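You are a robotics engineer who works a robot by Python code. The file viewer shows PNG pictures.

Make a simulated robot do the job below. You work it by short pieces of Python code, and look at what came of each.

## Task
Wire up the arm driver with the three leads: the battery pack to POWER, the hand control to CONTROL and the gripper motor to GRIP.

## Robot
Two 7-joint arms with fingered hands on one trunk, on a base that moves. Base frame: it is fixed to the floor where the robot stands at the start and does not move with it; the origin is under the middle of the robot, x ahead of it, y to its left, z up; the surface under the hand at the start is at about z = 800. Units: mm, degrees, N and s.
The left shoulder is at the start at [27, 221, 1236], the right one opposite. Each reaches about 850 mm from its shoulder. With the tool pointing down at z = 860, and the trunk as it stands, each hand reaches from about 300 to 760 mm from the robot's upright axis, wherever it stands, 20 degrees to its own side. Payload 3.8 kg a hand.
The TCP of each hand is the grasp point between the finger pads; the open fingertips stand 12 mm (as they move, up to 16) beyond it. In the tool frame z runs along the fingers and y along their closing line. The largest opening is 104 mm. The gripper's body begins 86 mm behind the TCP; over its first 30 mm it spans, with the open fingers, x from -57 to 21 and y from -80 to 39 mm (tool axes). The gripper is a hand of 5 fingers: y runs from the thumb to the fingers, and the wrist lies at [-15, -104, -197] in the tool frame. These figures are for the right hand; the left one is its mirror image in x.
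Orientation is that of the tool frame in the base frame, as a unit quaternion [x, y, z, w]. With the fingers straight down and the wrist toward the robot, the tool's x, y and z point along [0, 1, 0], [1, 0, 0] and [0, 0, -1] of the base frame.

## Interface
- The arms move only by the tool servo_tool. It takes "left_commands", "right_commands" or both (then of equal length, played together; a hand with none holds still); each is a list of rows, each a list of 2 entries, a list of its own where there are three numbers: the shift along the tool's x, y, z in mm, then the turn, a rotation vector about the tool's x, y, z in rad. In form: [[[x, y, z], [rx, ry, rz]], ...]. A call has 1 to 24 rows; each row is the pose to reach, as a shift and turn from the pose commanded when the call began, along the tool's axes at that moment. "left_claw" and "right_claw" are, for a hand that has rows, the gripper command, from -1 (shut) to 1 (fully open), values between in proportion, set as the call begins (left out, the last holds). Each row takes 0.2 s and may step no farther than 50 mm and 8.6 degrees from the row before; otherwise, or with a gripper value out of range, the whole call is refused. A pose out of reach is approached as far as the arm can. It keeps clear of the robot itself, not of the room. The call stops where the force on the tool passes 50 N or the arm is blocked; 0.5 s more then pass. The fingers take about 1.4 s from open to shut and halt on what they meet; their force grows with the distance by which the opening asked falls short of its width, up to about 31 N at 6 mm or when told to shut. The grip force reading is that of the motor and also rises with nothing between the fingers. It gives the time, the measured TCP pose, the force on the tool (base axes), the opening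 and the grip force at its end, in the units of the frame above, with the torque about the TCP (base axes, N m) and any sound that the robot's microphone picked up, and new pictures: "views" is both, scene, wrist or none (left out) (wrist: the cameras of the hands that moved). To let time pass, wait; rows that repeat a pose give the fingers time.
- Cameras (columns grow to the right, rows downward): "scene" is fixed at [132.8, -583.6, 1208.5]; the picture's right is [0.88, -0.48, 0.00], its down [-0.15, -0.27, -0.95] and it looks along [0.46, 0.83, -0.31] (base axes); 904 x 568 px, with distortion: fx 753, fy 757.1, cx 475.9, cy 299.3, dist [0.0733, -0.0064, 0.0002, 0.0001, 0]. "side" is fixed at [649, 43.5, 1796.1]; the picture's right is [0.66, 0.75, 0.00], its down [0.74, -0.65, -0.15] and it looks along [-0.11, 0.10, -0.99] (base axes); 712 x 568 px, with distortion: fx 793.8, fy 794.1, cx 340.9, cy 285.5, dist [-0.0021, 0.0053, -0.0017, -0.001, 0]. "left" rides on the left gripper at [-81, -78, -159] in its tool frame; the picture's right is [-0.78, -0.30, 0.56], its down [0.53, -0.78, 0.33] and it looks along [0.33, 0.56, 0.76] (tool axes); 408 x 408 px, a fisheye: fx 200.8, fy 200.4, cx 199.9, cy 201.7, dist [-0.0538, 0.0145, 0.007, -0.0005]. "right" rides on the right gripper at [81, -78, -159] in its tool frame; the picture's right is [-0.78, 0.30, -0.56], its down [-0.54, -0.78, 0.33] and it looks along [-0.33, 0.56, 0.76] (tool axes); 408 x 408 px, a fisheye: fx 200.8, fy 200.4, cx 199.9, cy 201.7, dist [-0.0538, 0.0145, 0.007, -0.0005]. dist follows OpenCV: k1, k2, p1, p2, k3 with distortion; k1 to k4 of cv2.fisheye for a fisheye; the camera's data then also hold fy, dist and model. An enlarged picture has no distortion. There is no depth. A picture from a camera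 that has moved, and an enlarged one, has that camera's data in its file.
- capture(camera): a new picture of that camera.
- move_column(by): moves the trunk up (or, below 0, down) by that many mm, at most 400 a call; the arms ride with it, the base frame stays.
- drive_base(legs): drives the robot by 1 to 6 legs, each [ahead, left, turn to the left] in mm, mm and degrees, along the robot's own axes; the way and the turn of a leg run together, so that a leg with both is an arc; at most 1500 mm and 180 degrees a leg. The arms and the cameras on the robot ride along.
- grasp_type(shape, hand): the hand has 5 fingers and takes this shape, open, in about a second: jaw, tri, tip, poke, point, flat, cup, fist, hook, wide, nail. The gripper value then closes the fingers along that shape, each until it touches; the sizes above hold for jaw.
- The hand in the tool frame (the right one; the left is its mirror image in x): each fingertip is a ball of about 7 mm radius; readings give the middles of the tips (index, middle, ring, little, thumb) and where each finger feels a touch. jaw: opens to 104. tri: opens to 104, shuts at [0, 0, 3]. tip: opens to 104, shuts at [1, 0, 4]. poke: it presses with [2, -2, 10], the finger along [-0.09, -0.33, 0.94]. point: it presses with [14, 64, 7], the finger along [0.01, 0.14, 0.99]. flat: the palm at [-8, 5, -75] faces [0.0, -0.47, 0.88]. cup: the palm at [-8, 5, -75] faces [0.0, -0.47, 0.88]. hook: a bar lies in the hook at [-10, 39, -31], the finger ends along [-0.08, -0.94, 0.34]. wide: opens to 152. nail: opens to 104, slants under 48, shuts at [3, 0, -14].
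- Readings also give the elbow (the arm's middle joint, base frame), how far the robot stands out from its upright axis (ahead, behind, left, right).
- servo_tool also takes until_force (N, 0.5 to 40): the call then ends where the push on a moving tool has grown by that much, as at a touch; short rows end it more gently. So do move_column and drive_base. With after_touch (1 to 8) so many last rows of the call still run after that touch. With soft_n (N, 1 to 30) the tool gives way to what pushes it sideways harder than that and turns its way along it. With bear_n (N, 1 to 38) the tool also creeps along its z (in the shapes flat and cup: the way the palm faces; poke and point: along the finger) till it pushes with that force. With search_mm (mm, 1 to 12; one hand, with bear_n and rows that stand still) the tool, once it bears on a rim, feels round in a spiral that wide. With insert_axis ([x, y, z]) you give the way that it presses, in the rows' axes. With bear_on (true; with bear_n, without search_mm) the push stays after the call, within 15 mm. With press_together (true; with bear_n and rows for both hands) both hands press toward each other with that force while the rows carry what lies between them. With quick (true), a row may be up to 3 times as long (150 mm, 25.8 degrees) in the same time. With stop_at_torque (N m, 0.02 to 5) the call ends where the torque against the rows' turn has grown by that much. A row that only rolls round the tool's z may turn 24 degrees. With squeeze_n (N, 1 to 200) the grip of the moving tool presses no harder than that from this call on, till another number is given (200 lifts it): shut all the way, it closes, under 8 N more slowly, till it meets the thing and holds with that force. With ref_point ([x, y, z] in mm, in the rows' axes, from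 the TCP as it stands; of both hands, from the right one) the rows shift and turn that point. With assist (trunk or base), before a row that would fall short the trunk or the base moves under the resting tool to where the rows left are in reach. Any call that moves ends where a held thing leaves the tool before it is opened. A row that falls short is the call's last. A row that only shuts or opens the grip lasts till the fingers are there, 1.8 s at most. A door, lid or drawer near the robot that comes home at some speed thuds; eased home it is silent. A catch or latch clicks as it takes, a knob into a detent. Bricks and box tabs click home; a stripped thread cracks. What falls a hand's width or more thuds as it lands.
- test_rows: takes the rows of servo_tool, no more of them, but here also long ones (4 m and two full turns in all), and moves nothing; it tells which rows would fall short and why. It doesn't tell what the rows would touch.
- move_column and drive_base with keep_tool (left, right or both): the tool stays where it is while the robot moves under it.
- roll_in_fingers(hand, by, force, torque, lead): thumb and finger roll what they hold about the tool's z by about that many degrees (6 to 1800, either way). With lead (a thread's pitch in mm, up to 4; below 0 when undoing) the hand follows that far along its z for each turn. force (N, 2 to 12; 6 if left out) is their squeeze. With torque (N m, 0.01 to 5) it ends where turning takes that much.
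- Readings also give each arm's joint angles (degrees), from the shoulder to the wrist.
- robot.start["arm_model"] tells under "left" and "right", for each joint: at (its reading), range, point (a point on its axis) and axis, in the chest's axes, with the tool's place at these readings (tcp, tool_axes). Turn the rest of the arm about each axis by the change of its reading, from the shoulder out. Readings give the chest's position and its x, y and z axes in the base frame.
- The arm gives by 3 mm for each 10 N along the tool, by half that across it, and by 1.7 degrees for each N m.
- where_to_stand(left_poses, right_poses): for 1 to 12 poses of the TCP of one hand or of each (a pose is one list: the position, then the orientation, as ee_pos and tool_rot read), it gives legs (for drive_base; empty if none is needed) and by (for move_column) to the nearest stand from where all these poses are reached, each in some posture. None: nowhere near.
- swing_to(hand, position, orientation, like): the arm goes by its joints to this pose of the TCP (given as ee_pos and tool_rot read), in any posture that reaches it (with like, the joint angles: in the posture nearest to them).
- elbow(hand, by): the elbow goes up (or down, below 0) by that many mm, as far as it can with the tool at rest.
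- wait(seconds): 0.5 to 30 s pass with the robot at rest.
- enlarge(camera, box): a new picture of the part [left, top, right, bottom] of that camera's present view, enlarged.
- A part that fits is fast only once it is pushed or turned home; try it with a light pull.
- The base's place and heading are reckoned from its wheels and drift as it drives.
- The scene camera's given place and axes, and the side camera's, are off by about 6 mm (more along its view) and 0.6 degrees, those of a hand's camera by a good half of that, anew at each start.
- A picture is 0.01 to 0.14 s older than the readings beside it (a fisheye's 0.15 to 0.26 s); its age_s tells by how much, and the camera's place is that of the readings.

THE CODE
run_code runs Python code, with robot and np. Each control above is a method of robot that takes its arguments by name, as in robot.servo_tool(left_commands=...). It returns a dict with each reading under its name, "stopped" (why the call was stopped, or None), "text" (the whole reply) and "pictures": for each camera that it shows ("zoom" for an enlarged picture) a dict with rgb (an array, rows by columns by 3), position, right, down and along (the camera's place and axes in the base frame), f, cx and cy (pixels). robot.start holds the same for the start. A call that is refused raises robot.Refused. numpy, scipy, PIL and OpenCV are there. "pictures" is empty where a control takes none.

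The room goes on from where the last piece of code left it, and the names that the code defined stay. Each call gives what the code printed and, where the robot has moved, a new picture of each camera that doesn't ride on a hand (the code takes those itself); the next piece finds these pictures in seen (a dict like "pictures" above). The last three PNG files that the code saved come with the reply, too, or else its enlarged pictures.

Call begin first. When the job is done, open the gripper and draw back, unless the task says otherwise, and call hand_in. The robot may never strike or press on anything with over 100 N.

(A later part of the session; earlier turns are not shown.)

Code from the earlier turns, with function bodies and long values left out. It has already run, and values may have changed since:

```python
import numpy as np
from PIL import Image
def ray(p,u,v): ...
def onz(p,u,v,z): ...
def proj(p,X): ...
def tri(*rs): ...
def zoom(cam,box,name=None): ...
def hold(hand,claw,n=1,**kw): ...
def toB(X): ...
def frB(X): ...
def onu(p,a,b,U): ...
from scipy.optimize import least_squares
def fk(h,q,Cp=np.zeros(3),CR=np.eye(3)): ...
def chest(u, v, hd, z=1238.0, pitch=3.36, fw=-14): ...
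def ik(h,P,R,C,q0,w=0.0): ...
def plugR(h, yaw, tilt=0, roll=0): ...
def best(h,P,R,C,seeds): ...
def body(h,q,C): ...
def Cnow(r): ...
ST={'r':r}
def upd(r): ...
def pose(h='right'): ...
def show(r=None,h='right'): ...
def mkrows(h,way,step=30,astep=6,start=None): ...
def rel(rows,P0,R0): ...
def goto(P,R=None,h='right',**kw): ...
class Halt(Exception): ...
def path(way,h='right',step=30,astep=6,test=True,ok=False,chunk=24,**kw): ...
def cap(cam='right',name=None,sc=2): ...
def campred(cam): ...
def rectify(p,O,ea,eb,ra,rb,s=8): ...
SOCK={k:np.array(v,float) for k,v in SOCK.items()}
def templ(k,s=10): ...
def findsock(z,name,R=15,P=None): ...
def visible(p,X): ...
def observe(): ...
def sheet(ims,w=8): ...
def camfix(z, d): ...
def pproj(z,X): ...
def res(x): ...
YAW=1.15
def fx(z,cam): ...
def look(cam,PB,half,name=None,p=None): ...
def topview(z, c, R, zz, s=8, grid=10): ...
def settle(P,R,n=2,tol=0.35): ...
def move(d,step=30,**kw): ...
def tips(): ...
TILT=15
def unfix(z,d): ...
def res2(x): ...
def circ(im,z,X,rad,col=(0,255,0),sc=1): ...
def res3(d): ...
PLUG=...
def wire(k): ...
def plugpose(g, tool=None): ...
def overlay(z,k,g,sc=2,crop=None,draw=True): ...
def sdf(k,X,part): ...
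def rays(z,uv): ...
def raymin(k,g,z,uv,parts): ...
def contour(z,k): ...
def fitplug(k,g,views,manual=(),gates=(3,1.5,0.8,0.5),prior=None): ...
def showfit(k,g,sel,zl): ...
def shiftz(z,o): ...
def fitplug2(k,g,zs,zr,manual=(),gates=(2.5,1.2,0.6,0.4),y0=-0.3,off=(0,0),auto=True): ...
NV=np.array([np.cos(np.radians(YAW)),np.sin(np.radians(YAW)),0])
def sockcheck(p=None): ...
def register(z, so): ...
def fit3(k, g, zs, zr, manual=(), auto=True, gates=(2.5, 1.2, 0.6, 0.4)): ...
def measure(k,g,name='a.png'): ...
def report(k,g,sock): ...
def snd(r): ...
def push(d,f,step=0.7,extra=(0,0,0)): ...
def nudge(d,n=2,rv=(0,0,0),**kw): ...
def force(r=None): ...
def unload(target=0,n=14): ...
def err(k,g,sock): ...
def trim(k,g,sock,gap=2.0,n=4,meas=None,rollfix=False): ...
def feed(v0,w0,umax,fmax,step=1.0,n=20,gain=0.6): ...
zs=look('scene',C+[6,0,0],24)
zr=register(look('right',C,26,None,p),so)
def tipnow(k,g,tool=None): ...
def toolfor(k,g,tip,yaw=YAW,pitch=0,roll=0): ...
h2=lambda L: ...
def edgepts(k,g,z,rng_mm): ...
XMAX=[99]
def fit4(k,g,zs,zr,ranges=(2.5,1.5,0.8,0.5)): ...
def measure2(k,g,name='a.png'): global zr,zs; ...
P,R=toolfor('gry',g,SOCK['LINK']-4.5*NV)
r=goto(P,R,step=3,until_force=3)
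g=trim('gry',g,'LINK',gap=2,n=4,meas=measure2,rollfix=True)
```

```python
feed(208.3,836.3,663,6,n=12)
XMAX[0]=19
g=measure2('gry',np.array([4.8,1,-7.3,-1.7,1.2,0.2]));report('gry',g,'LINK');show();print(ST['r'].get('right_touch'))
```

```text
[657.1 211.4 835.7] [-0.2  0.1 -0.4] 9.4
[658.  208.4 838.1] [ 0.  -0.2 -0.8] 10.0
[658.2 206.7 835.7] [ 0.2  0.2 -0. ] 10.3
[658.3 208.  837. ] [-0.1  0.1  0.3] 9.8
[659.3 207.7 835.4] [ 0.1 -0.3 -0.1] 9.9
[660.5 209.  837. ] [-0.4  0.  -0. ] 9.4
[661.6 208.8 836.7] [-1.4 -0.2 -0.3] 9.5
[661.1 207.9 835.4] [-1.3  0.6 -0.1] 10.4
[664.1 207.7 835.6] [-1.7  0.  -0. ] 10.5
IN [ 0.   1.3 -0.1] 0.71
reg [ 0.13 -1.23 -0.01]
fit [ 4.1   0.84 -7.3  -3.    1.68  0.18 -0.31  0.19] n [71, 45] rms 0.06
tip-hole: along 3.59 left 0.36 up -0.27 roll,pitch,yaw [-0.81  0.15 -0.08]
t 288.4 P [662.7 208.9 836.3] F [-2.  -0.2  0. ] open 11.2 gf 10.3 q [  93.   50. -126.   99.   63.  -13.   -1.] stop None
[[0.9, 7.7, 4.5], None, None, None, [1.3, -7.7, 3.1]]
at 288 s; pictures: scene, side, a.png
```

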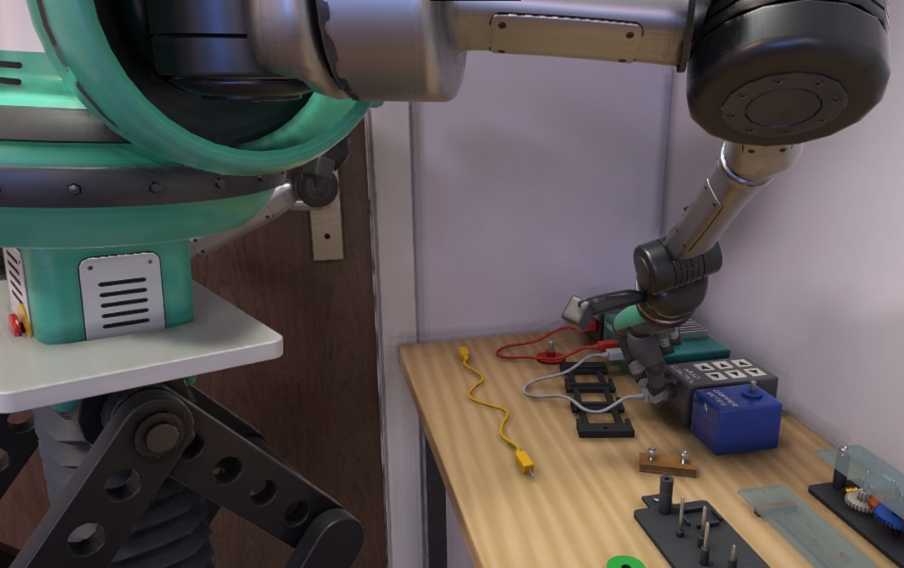

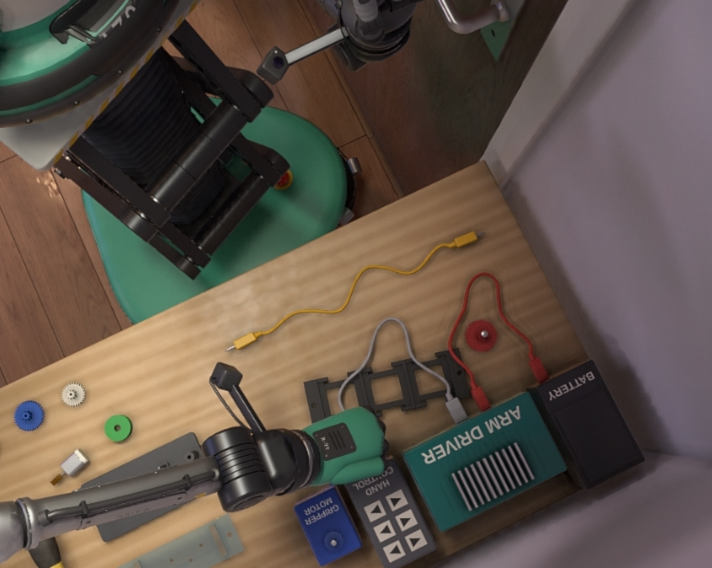

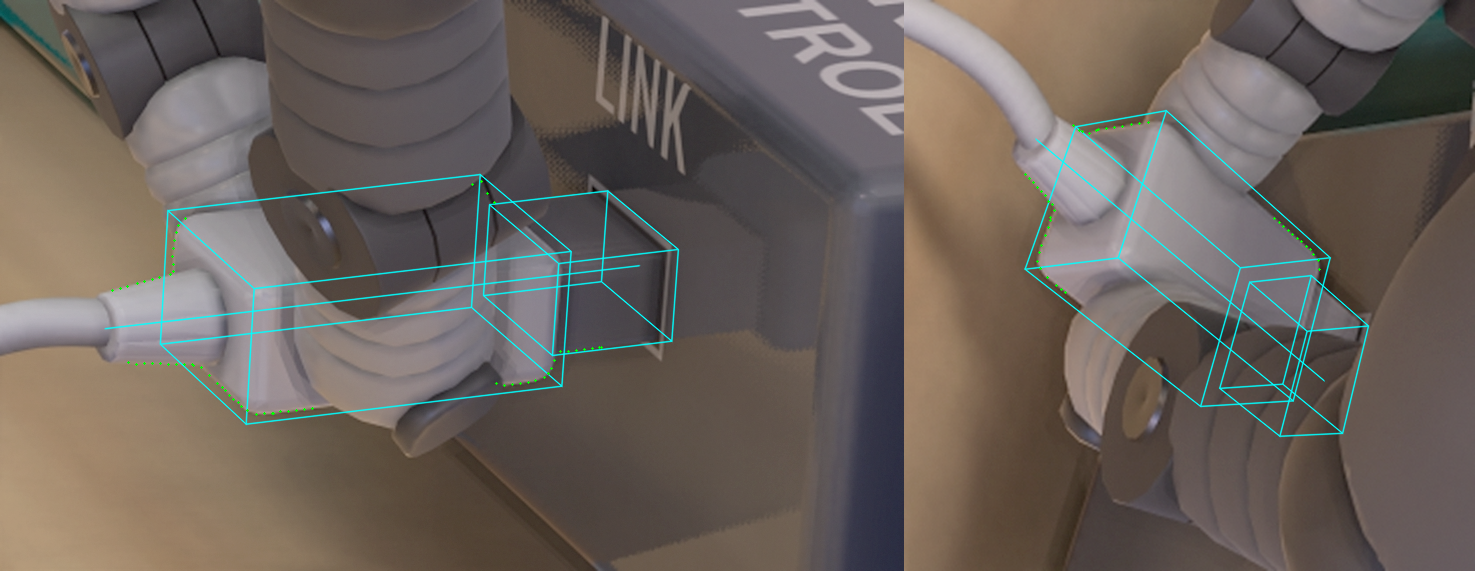

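```python
feed(208.7,836.3,676,13.5,step=1.2,n=26,gain=0.45)
XMAX[0]=13
g=measure2('gry',g-[1,0,0,0,0,0]);report('gry',g,'LINK');show();print(ST['r'].get('right_touch'))
```

```text
[663.1 209.5 837.6] [-3.2 -0.2 -0.1] 21.9
[663.9 208.1 836.5] [-2.5  1.2  0.2] 21.4
[663.9 208.3 836.4] [-3.6  0.9 -0.1] 22.0
[666.3 208.8 836. ] [-3.8  0.5 -0.2] 21.8
[666.8 207.5 836.3] [-5.2  1.1  0.2] 22.2
[667.5 209.2 837.6] [-5.2  1.   0.3] 21.5
[667.7 208.7 837.1] [-6.3  1.7  0.3] 21.8
[668.9 208.7 835.4] [-7.7  1.8  1. ] 21.6
[668.4 208.3 836.3] [-9.3  2.6  0.5] 22.3
[669.3 208.4 837.2] [-10.5   2.1   0.7] 22.1
[669.4 208.4 837. ] [-11.4   3.4   1. ] 22.3
>> heard: snap
[671.6 207.5 837.1] [-9.1  3.3  0.6] 21.8
[673.5 208.5 835.9] [-10.4   3.1   0.9] 21.5
[672.3 209.2 837.2] [-12.9   3.5   1.3] 21.7
[672.6 209.  837.1] [-13.2   3.8   2. ] 22.0
[673.7 208.1 834.8] [-15.    4.8   1.9] 21.9
IN [0.  0.5 0.5] 0.74
reg [-0.2  -0.5  -0.28]
fit [ 2.67  0.9  -5.53 -2.12  1.46  0.5  -0.47 -0.39] n [54, 40] rms 0.04
tip-hole: along 13.00 left -0.33 up -0.04 roll,pitch,yaw [0.21 0.15 0.61]
t 300.6 P [673.7 208.1 834.8] F [-14.9   5.1   2.4] open 11.5 gf 22.2 q [  91.   50. -123.   96.   77.  -14.  -16.] stop None
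[[1.1, 8.4, 4.2], None, None, None, [1.1, -6.7, 3.3]]
at 301 s; pictures: scene, side, a.png
```

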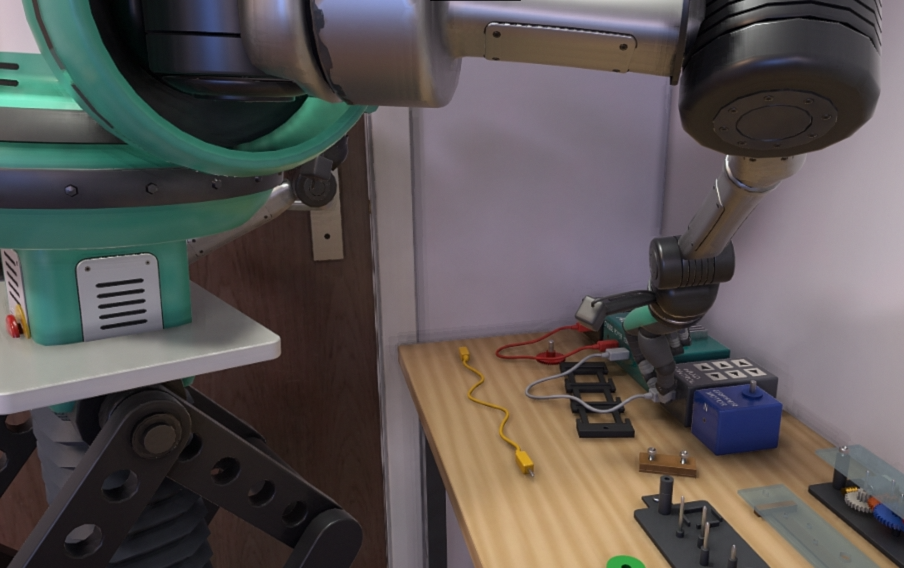

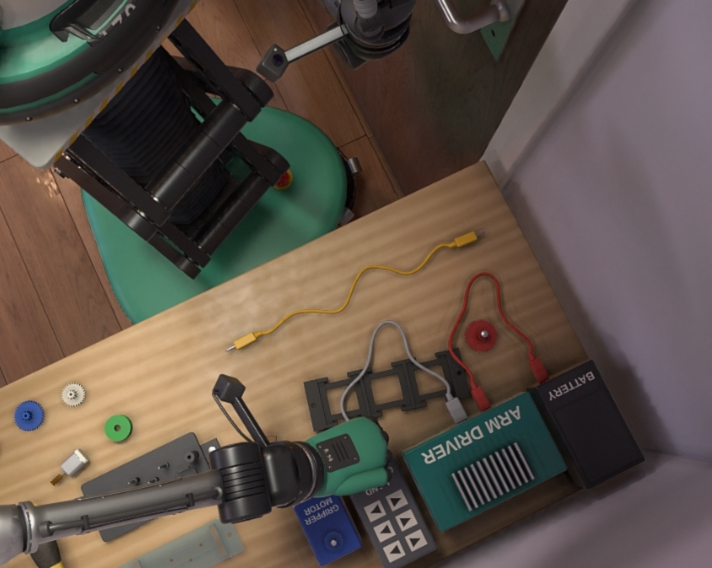

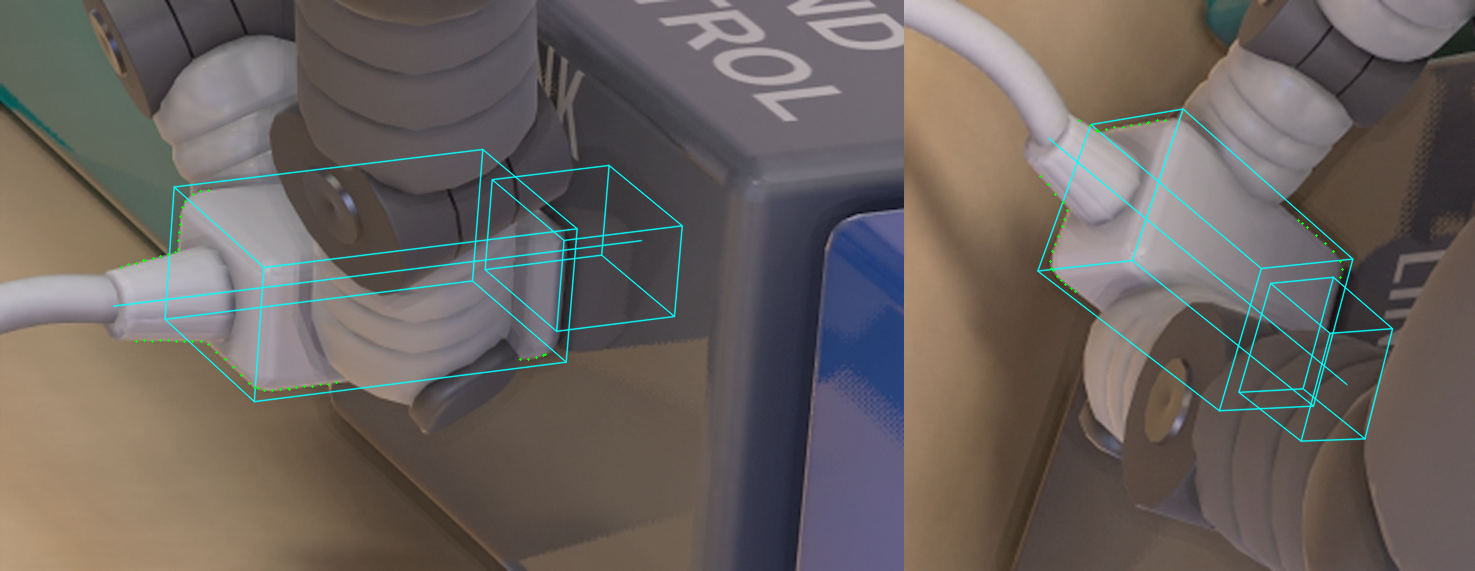

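```python
unload(-0.7)
r=upd(hold('right',-0.52,6));show();print(r['right_fingertips'],r.get('right_touch'))
assert r['right_grasp_force']<1.5
r=move([-2,0,16],step=3,until_force=4);move([-8,0,34],step=8);show()
z=look('scene',SOCK['LINK']+[-20,10,0],45,'b.png')
path([([600,300,910],plugR('right',25,TILT)),([510,440,865],plugR('right',80,TILT))],chunk=12,right_claw=-0.6);show();print(toB(ST['r']['right_elbow']))
upd(robot.wait(seconds=0.5))
z=look('right',[485,440,806],40)
Image.fromarray(np.concatenate([topview(z,[485,440],35,811,10),topview(z,[485,440],35,801.8,10)],1)).save('a.png')
```

```text
[673.5 208.6 834.6] [-12.8   1.2   2.7]
[673.8 209.1 835.1] [-9.8  0.8  1.4]
[673.3 209.4 835.1] [-6.3 -0.2  0.6]
[673.  209.3 835.5] [-3.6 -1.7  0.7]
[672.7 209.4 835.4] [-1.8 -1.9  0.1]
[671.2 209.  835.8] [ 0.4 -1.7  0.7]
[671.3 208.9 835.7] [ 0.6 -1.1  0.7]
[671.5 208.8 836.1] [-1.7  0.2 -0.5]
[671.5 208.8 836. ] [-1.  -0.1  0.4]
t 309.4 P [671.7 208.7 835.8] F [-0.2  0.3  0.2] open 26.1 gf 0.0 q [  89.   50. -121.   97.   71.  -15.  -11.] stop None
[[0.5, 20.3, 4.0], [-9.2, -4.2, -47.7], [-25.6, -6.7, -56.1], [-35.8, -7.5, -62.3], [-0.8, -19.7, 3.1]] None
t 312.4 P [662.9 207.6 886.8] F [-0.3  0.   0. ] open 26.1 gf 0.1 q [  95.   55. -119.  105.   72.  -21.  -10.] stop None
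t 316.4 P [510.1 440.5 863. ] F [ 0.8 -0.3 -0.1] open 20.1 gf 0.0 q [  76.   -0.  -95.   47.  122.  -69. -113.] stop None
[ 497.37   88.55 1149.8 ]
at 317 s; pictures: scene, side, b.png, a.png
```

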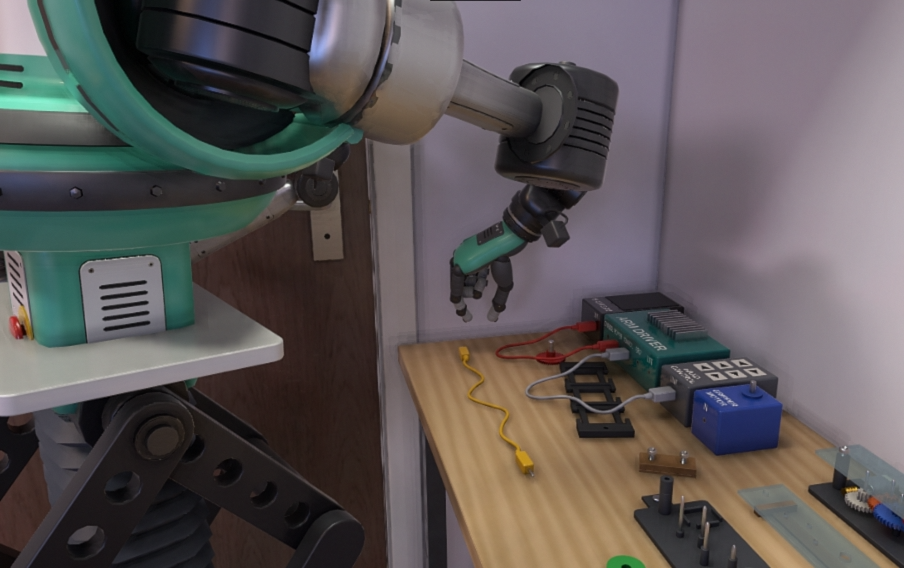

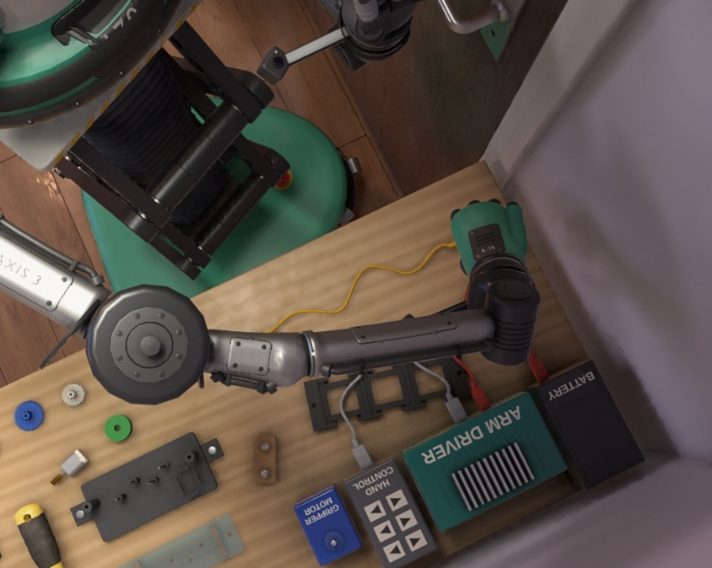

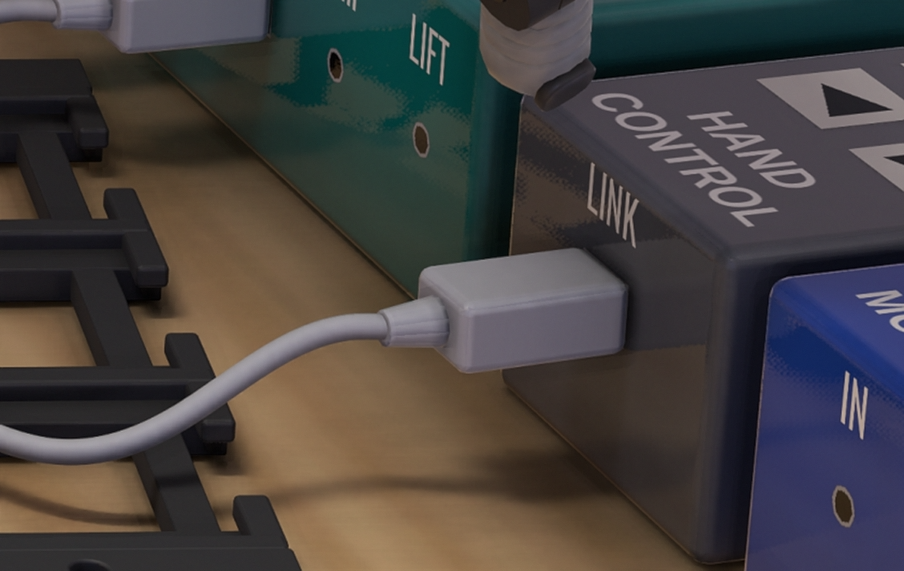

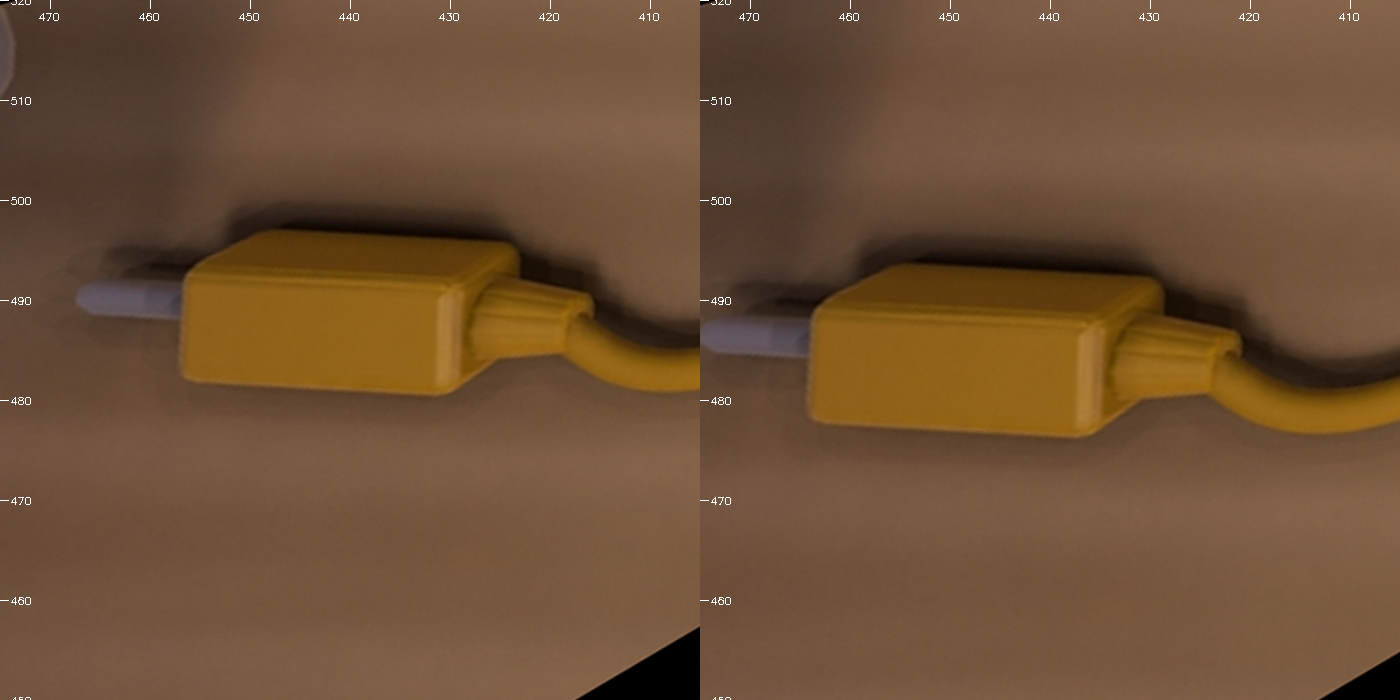

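```python
PLUG['yel'].update(W=12,H=12)
Rg=plugR('right',86.8,TILT)
goto([486.6,438,836],Rg,step=12);show()
r=goto([486.6,438,819],Rg,step=3,until_force=3,ok=True);show();print(tips())
z=look('scene',[487,440,812],40,'a.png')
z=look('right',[487,440,808],35,'b.png')
```

```text
t 317.9 P [487.1 438.  834.9] F [ 0.4  0.8 -1.1] open 20.1 gf 0.0 q [  73.   -4.  -96.   43.  120.  -72. -120.] stop None
t 319.4 P [486.  439.1 820.3] F [-0.1 -0.1 -0.4] open 20.1 gf 0.1 q [  71.   -6.  -96.   39.  120.  -72. -122.] stop None
[[469.31 440.28 816.54]
 [504.18 438.66 817.73]]
at 319 s; pictures: scene, side, a.png, b.png
```

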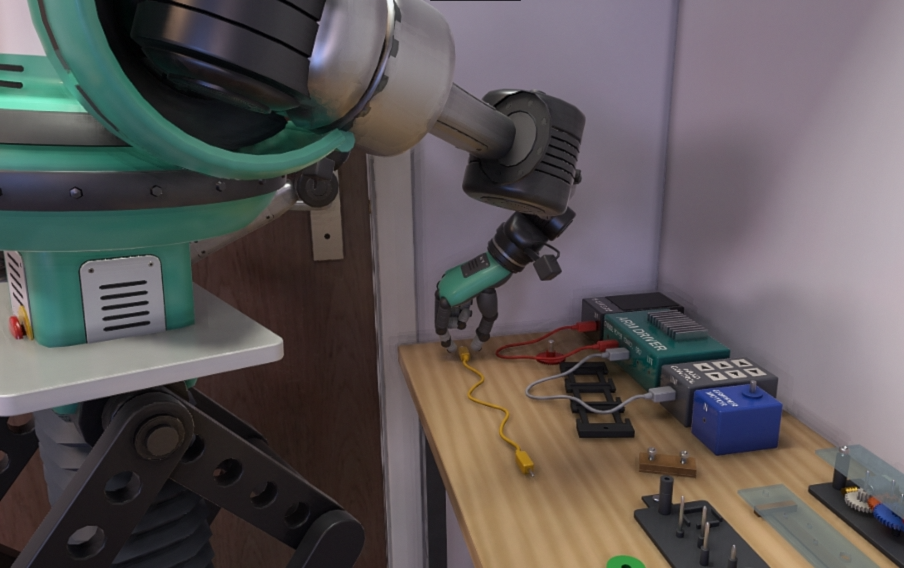

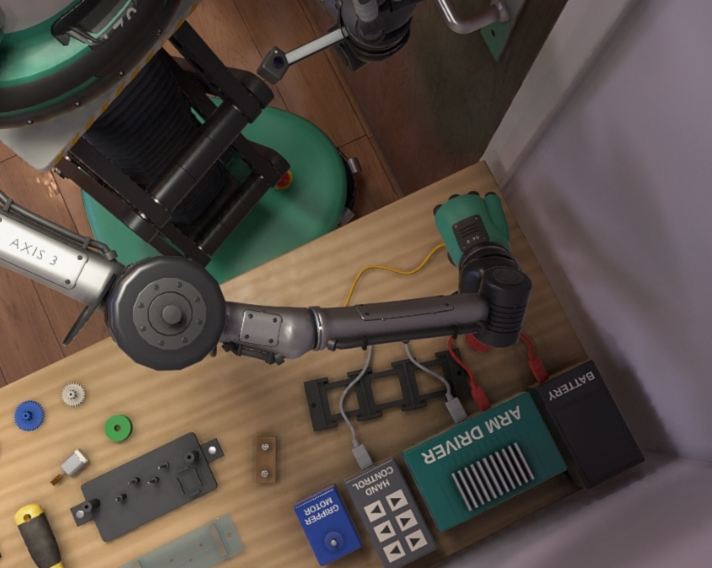

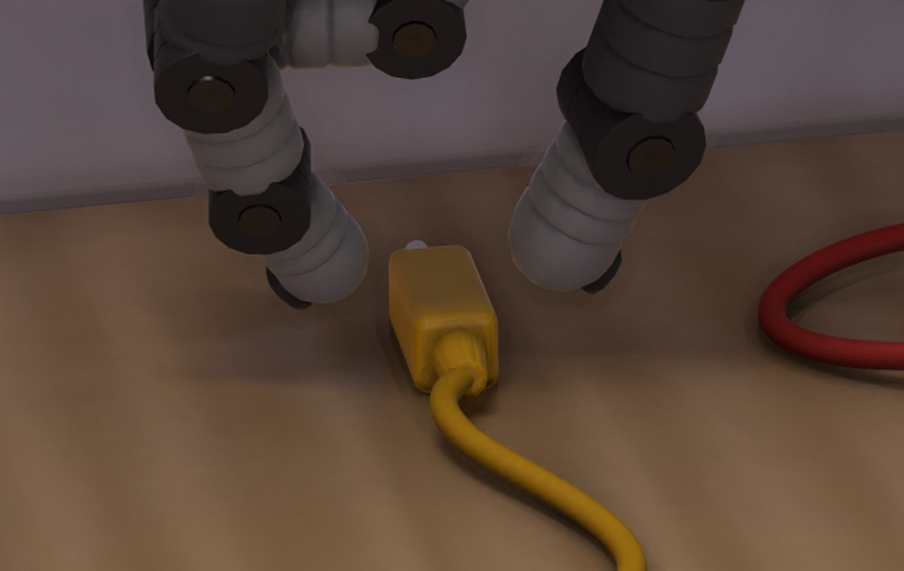

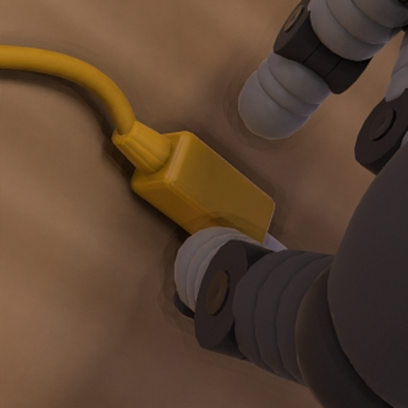

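```python
r=move([0.3,-1.5,-8],step=1.5,until_force=2.5,ok=True);show()
r=upd(hold('right',-1,4,squeeze_n=22));show();print(r['right_fingertips'],r.get('right_touch'))
move([0,0,10],step=3);move([5,-5,45],step=8);show();print(ST['r']['right_fingertips'],ST['r'].get('right_touch'))
z=look('scene',pose()[0],40,'a.png')
z=look('right',pose()[0],35,'b.png')
```

```text
t 320.9 P [485.2 439.  813.8] F [ 0.4 -0.3  0.8] open 20.1 gf 0.0 q [  70.   -6.  -95.   38.  120.  -72. -123.] stop None
t 322.8 P [487.2 437.8 813.3] F [-0.1  0.2  2.4] open 4.6 gf 18.0 q [  70.   -6.  -95.   38.  120.  -72. -123.] stop None
[[0.8, 9.7, 4.2], [-9.2, -3.1, -57.0], [-25.0, -6.1, -64.4], [-35.9, -7.2, -69.4], [-0.5, -10.9, 2.7]] [[1.8, 7.2, 5.0], None, None, None, [-0.2, -6.5, 2.7]]
t 325.7 P [491.7 433.1 867.2] F [ 0.1  0.7 -0.3] open 5.7 gf 9.8 q [  75.    0.  -93.   50.  119.  -73. -115.] stop None
[[-0.1, 11.5, 4.9], [-9.8, -1.1, -58.7], [-26.4, -3.9, -65.6], [-37.8, -4.8, -69.5], [1.1, -11.1, 3.0]] [[1.2, 6.8, 4.8], None, None, None, [1.7, -4.9, 2.9]]
at 326 s; pictures: scene, side, a.png, b.png
```

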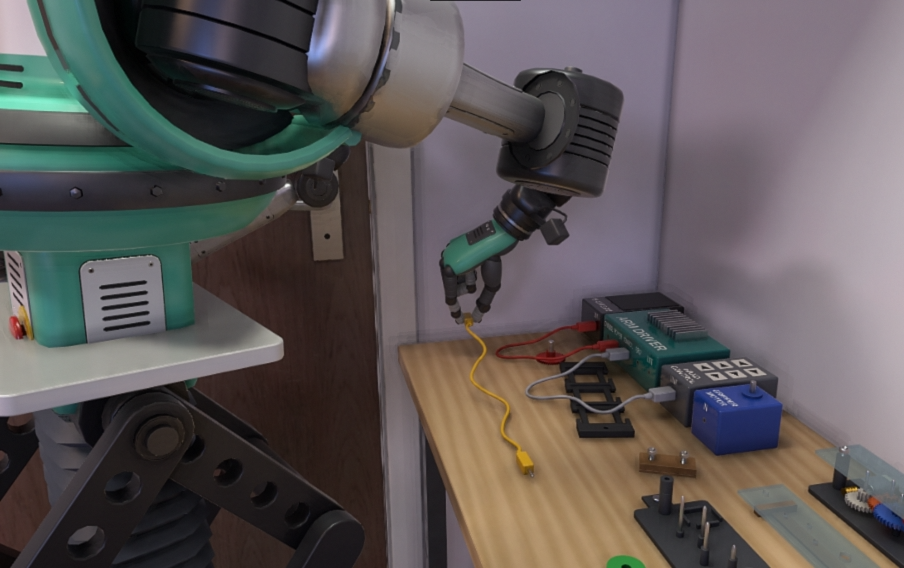

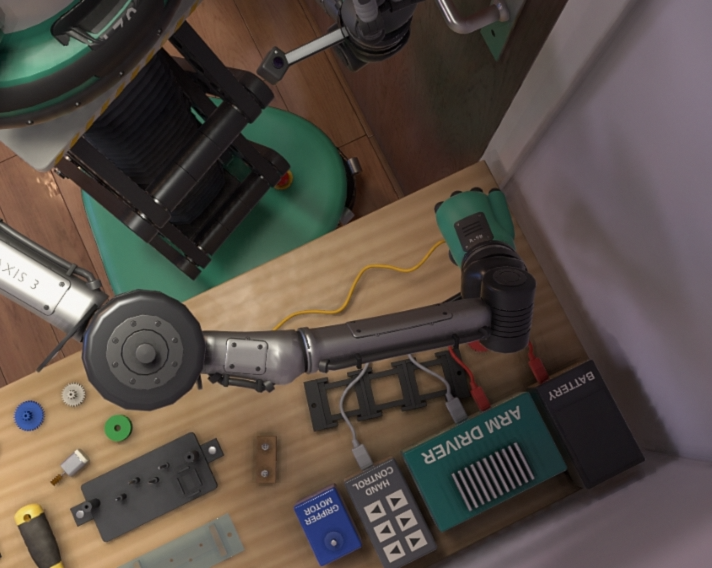

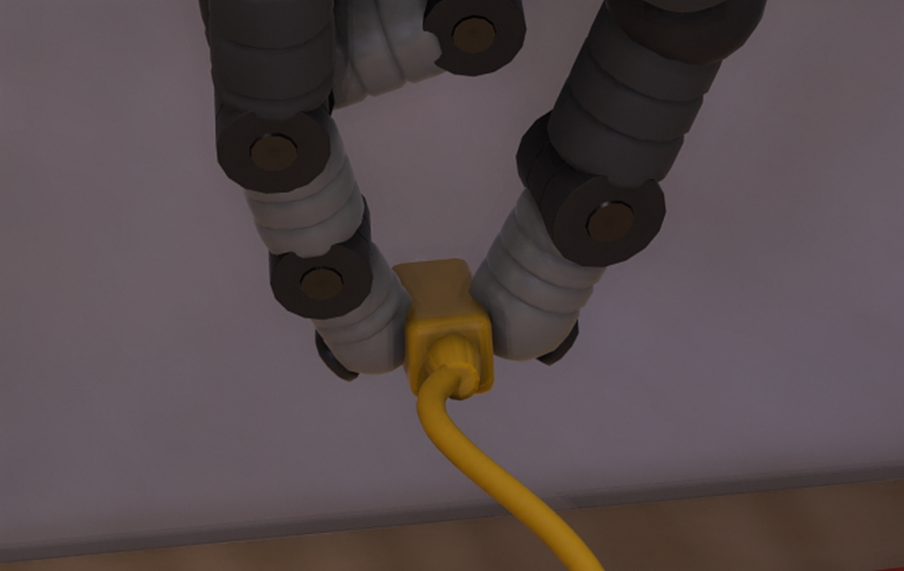

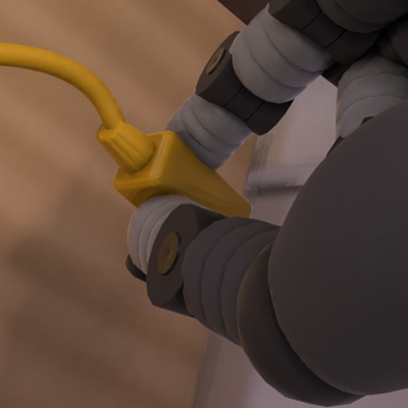

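```python
path([([560,395,930],plugR('right',50,TILT)),([620,320,920],plugR('right',15,TILT)),([638,302,866],plugR('right',YAW,TILT))],step=12,astep=4);show()
g=measure('yel',np.array([3.8,0.5,-7.2,-3,1,-2.]));report('yel',g,'GRIP')
```

```text
t 330.9 P [638.8 301.2 865.8] F [ 0.3 -0.  -0.9] open 4.9 gf 10.3 q [  89.   38. -114.   95.   65.  -27.    3.] stop None
LIFT [ 0.  -1.   0.7] 0.73
reg [-0.46  0.81 -0.2 ]
fit [ 2.27  1.11 -7.3  -8.16 -0.08 -2.32  0.03  0.3 ] n [149, 72] rms 0.1
tip-hole: along -18.52 left -1.57 up 28.89 roll,pitch,yaw [-8.1  -0.25 -1.94]
at 331 s; pictures: scene, side, a.png
```

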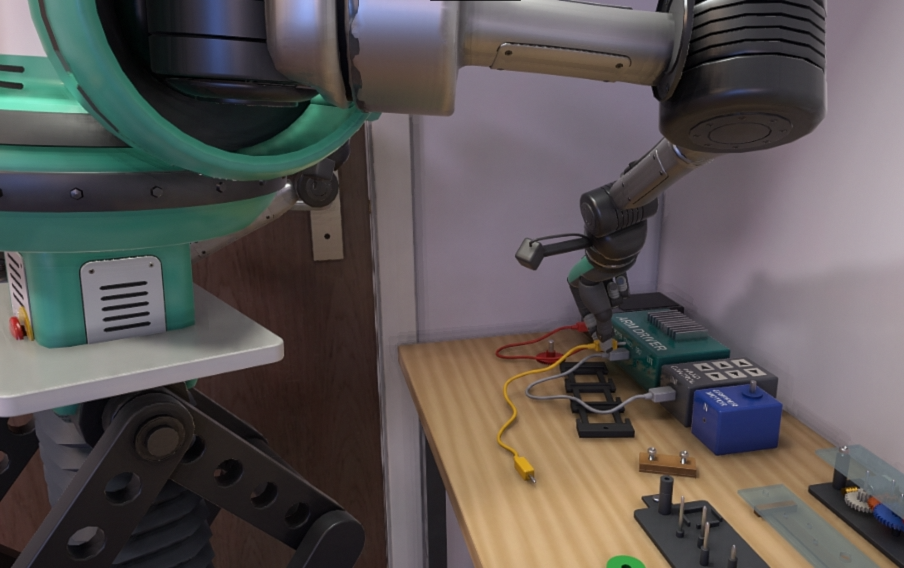

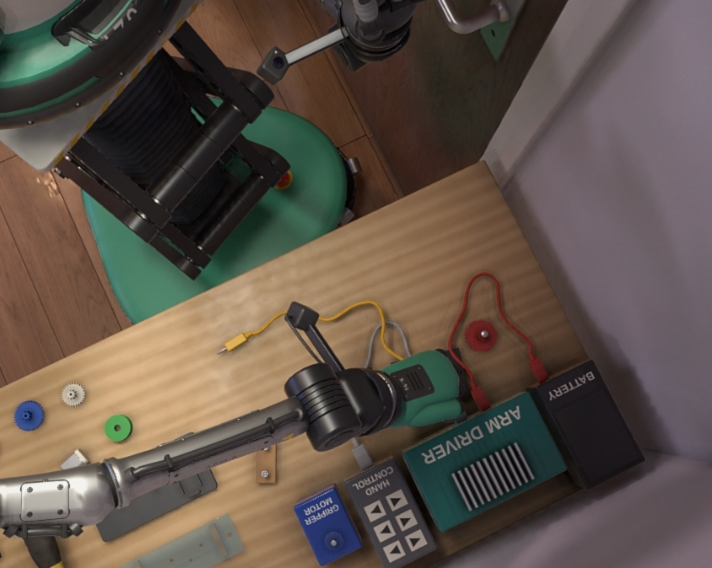

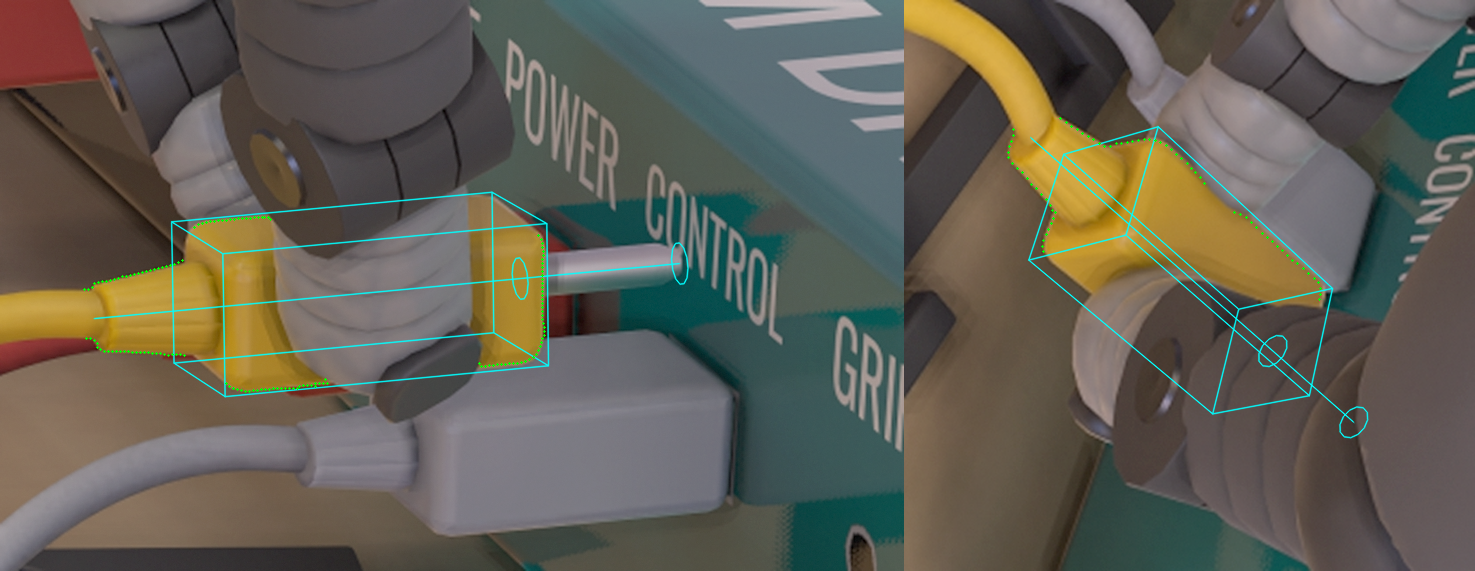

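```python
XMAX[0]=99
PLUG['yel'].update(W=11,H=12,r=1.6,c0=3.9)
g=measure2('yel',np.array([2.5,1.0,-7.3,-4,0,-2.3]))
sel=[(z,edgepts('yel',g,z,0.8)) for z in (zs,zr)]
def f(x):
    PLUG['yel'].update(L=x[8],W=x[9],H=x[10],r=x[11],c0=x[12],pw=x[13])
    e=np.concatenate([raymin('yel',x[:6],shiftz(z,x[6:8]) if z is zr else z,uv,'bcp') for z,uv in sel]);c=0.2
    return np.r_[np.sign(e)*c*np.sqrt(np.log1p((e/c)**2)),x[6:8]*0.5,(x[8:]-[28,11,12,1.6,3.9,3.5])*0.2]
s_=least_squares(f,np.r_[g,0,0,28,11,12,1.6,3.9,3.5],x_scale=[1,1,1,4,4,4]+[1]*8);print(s_.x,np.sqrt(np.mean(s_.fun**2)))
g,im=fit4('yel',s_.x[:6],zs,zr,ranges=(1,0.6));Image.fromarray(im).save('a.png');report('yel',g,'GRIP')
```

```text
LIFT [ 0.  -0.9  0.7] 0.73
reg [-0.44  0.72 -0.22]
fit [ 2.77  1.28 -7.29 -4.52  0.45 -0.99 -0.13 -0.33] n [110, 36] rms 0.08
[ 2.73  1.17 -7.25 -4.32  0.14 -1.69 -0.02 -0.11 28.   11.97 12.06  2.07  3.95  3.59] 0.07648330730170665
fit [ 2.73  1.14 -7.23 -4.33  0.16 -1.65 -0.03 -0.19] n [116, 38] rms 0.08
tip-hole: along -18.17 left -1.13 up 28.84 roll,pitch,yaw [-4.26 -0.01 -1.27]
at 332 s; pictures: scene, side, a.png
```

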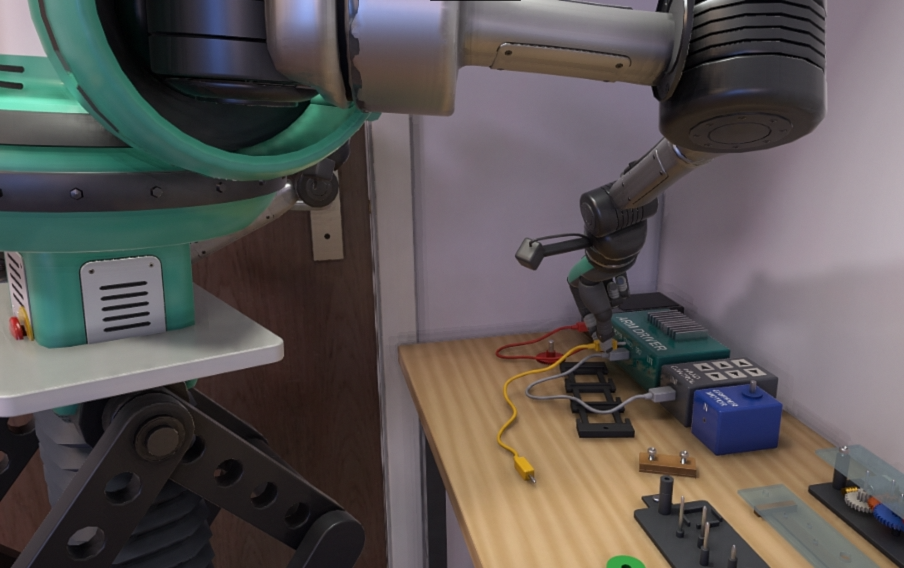

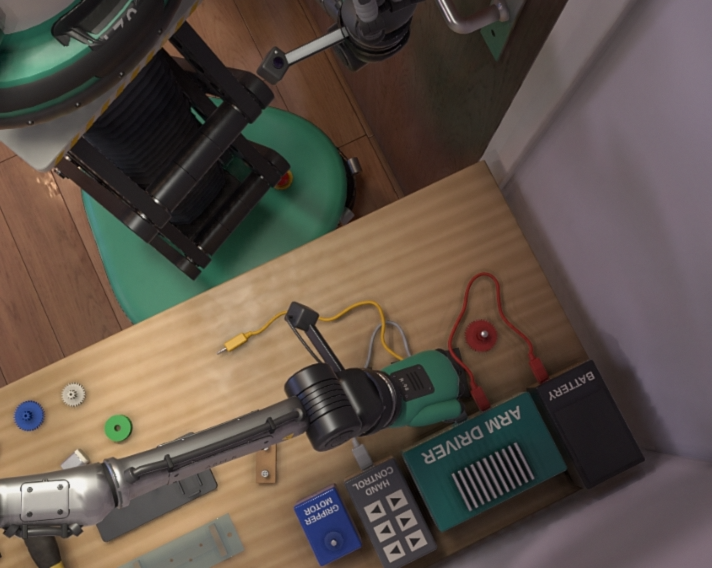

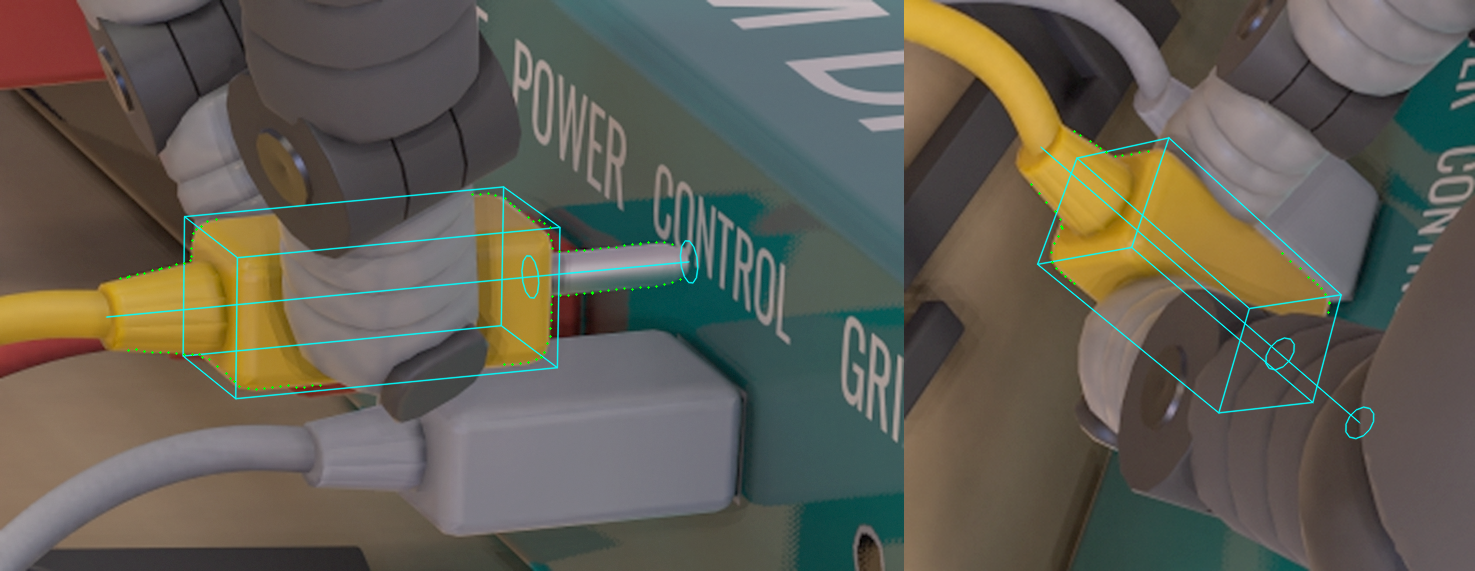

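```python
PLUG['yel'].update(L=28,W=12,H=12,r=2.05,c0=3.95,pw=3.55)
P,R=toolfor('yel',g,SOCK['GRIP']-5*NV,roll=-3)
goto(P+[-7,-1,16],R,step=6);goto(P+[-7,-0.5,0],R,step=3,until_force=3);r=goto(P,R,step=3,until_force=3);show()
g=trim('yel',g,'GRIP',gap=1.8,n=5,meas=measure2);show();print(ST['r'].get('right_touch'))
```

```text
t 335.7 P [653.2 301.6 837.2] F [-0.4  0.8  0. ] open 5.0 gf 9.7 q [  86.   36. -115.   89.   70.  -21.   -5.] stop None
LIFT [ 0.  -0.5  3.1] 0.65
reg [-1.44 -0.07 -1.6 ]
fit [ 3.4   1.29 -7.17 -2.23  0.51 -1.21  0.39  0.1 ] n [113, 38] rms 0.07
tip-hole: along -3.08 left -0.31 up -0.47 roll,pitch,yaw [-0.81  0.42  0.3 ]
LIFT [ 0.  -0.3  2.4] 0.67
reg [-1.1  -0.14 -1.25]
fit [ 2.69  1.27 -7.11 -2.68  0.38 -1.18  0.3   0.04] n [110, 39] rms 0.06
tip-hole: along -1.98 left -0.48 up 0.25 roll,pitch,yaw [-1.26  0.3   0.32]
t 337.3 P [655.3 301.5 837.3] F [-0.1 -0.2 -0.3] open 5.0 gf 9.0 q [  86.   36. -115.   88.   71.  -21.   -6.] stop None
[[1.3, 6.0, 3.3], None, None, None, [1.4, -5.6, 3.6]]
at 337 s; pictures: scene, side, a.png
```

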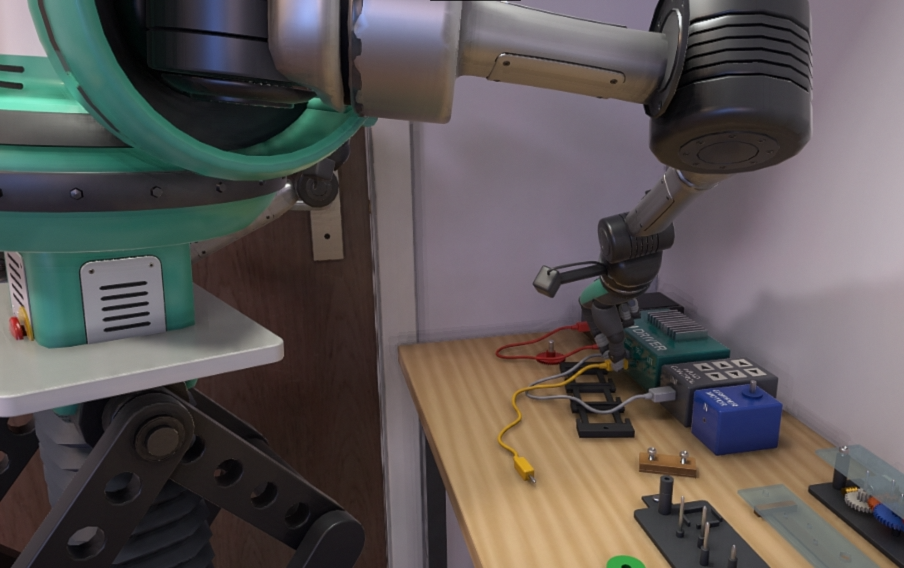

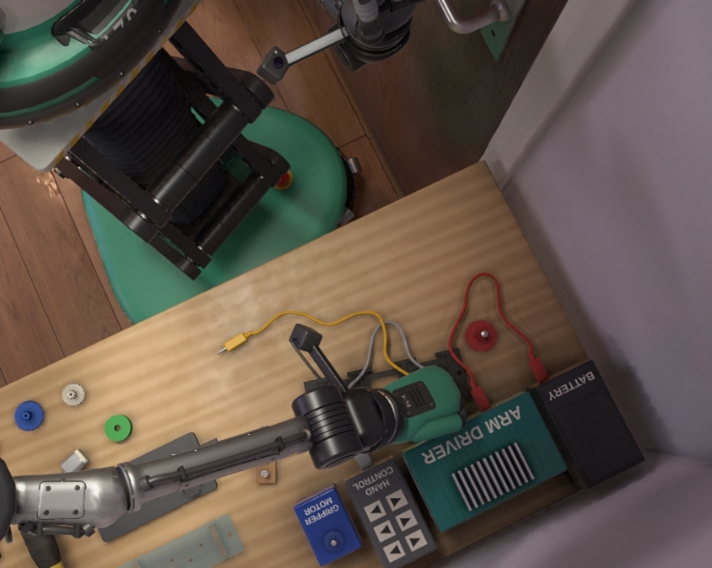

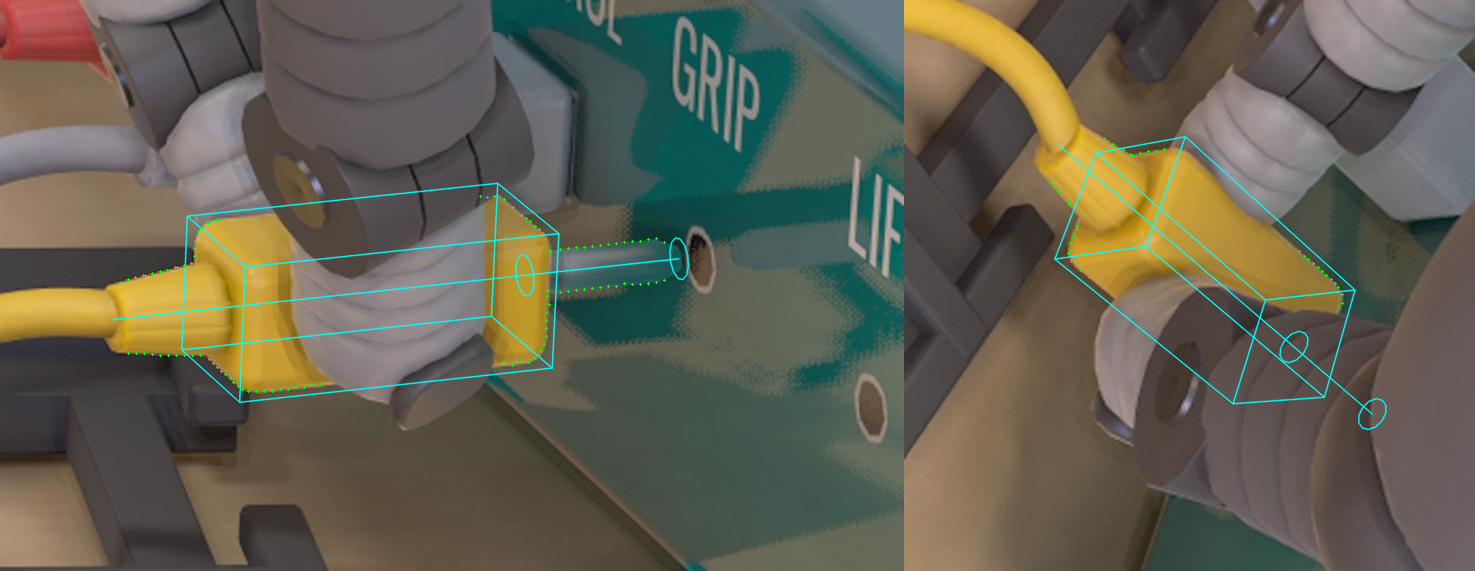

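```python
nudge([0.3,0.7,-0.5],3)
for i in range(5):
    nudge(NV*1.1,3);print(pose()[0].round(1),force().round(1))
    if -force()[0]>2.5: break
XMAX[0]=23
g=measure2('yel',g);report('yel',g,'GRIP');show();print(ST['r'].get('right_touch'))
```

```text
[656.6 302.8 835.8] [ 0.2  0.3 -0.1]
[656.3 302.5 837.3] [-0.4 -0.3  0. ]
[658.8 303.6 837.8] [-0.4  0.1 -0. ]
[659.8 302.5 838.1] [-0.7 -0.3 -0.4]
[658.8 302.5 836.9] [-1.2 -0.8 -0.1]
LIFT [ 0.  -0.3  1.6] 0.7
reg [-0.75 -0.01 -0.79]
fit [ 4.65  1.15 -7.56 -2.05  0.49 -1.3  -0.09 -0.25] n [90, 37] rms 0.06
tip-hole: along 3.56 left 0.34 up -0.56 roll,pitch,yaw [-0.63  0.4   0.2 ]
t 342.2 P [658.8 302.5 837. ] F [-1.3 -0.3  0.3] open 5.0 gf 9.6 q [  86.   35. -115.   87.   74.  -20.   -8.] stop None
[[1.5, 5.7, 4.2], None, None, None, [-0.5, -5.9, 3.2]]
at 342 s; pictures: scene, side, a.png
```

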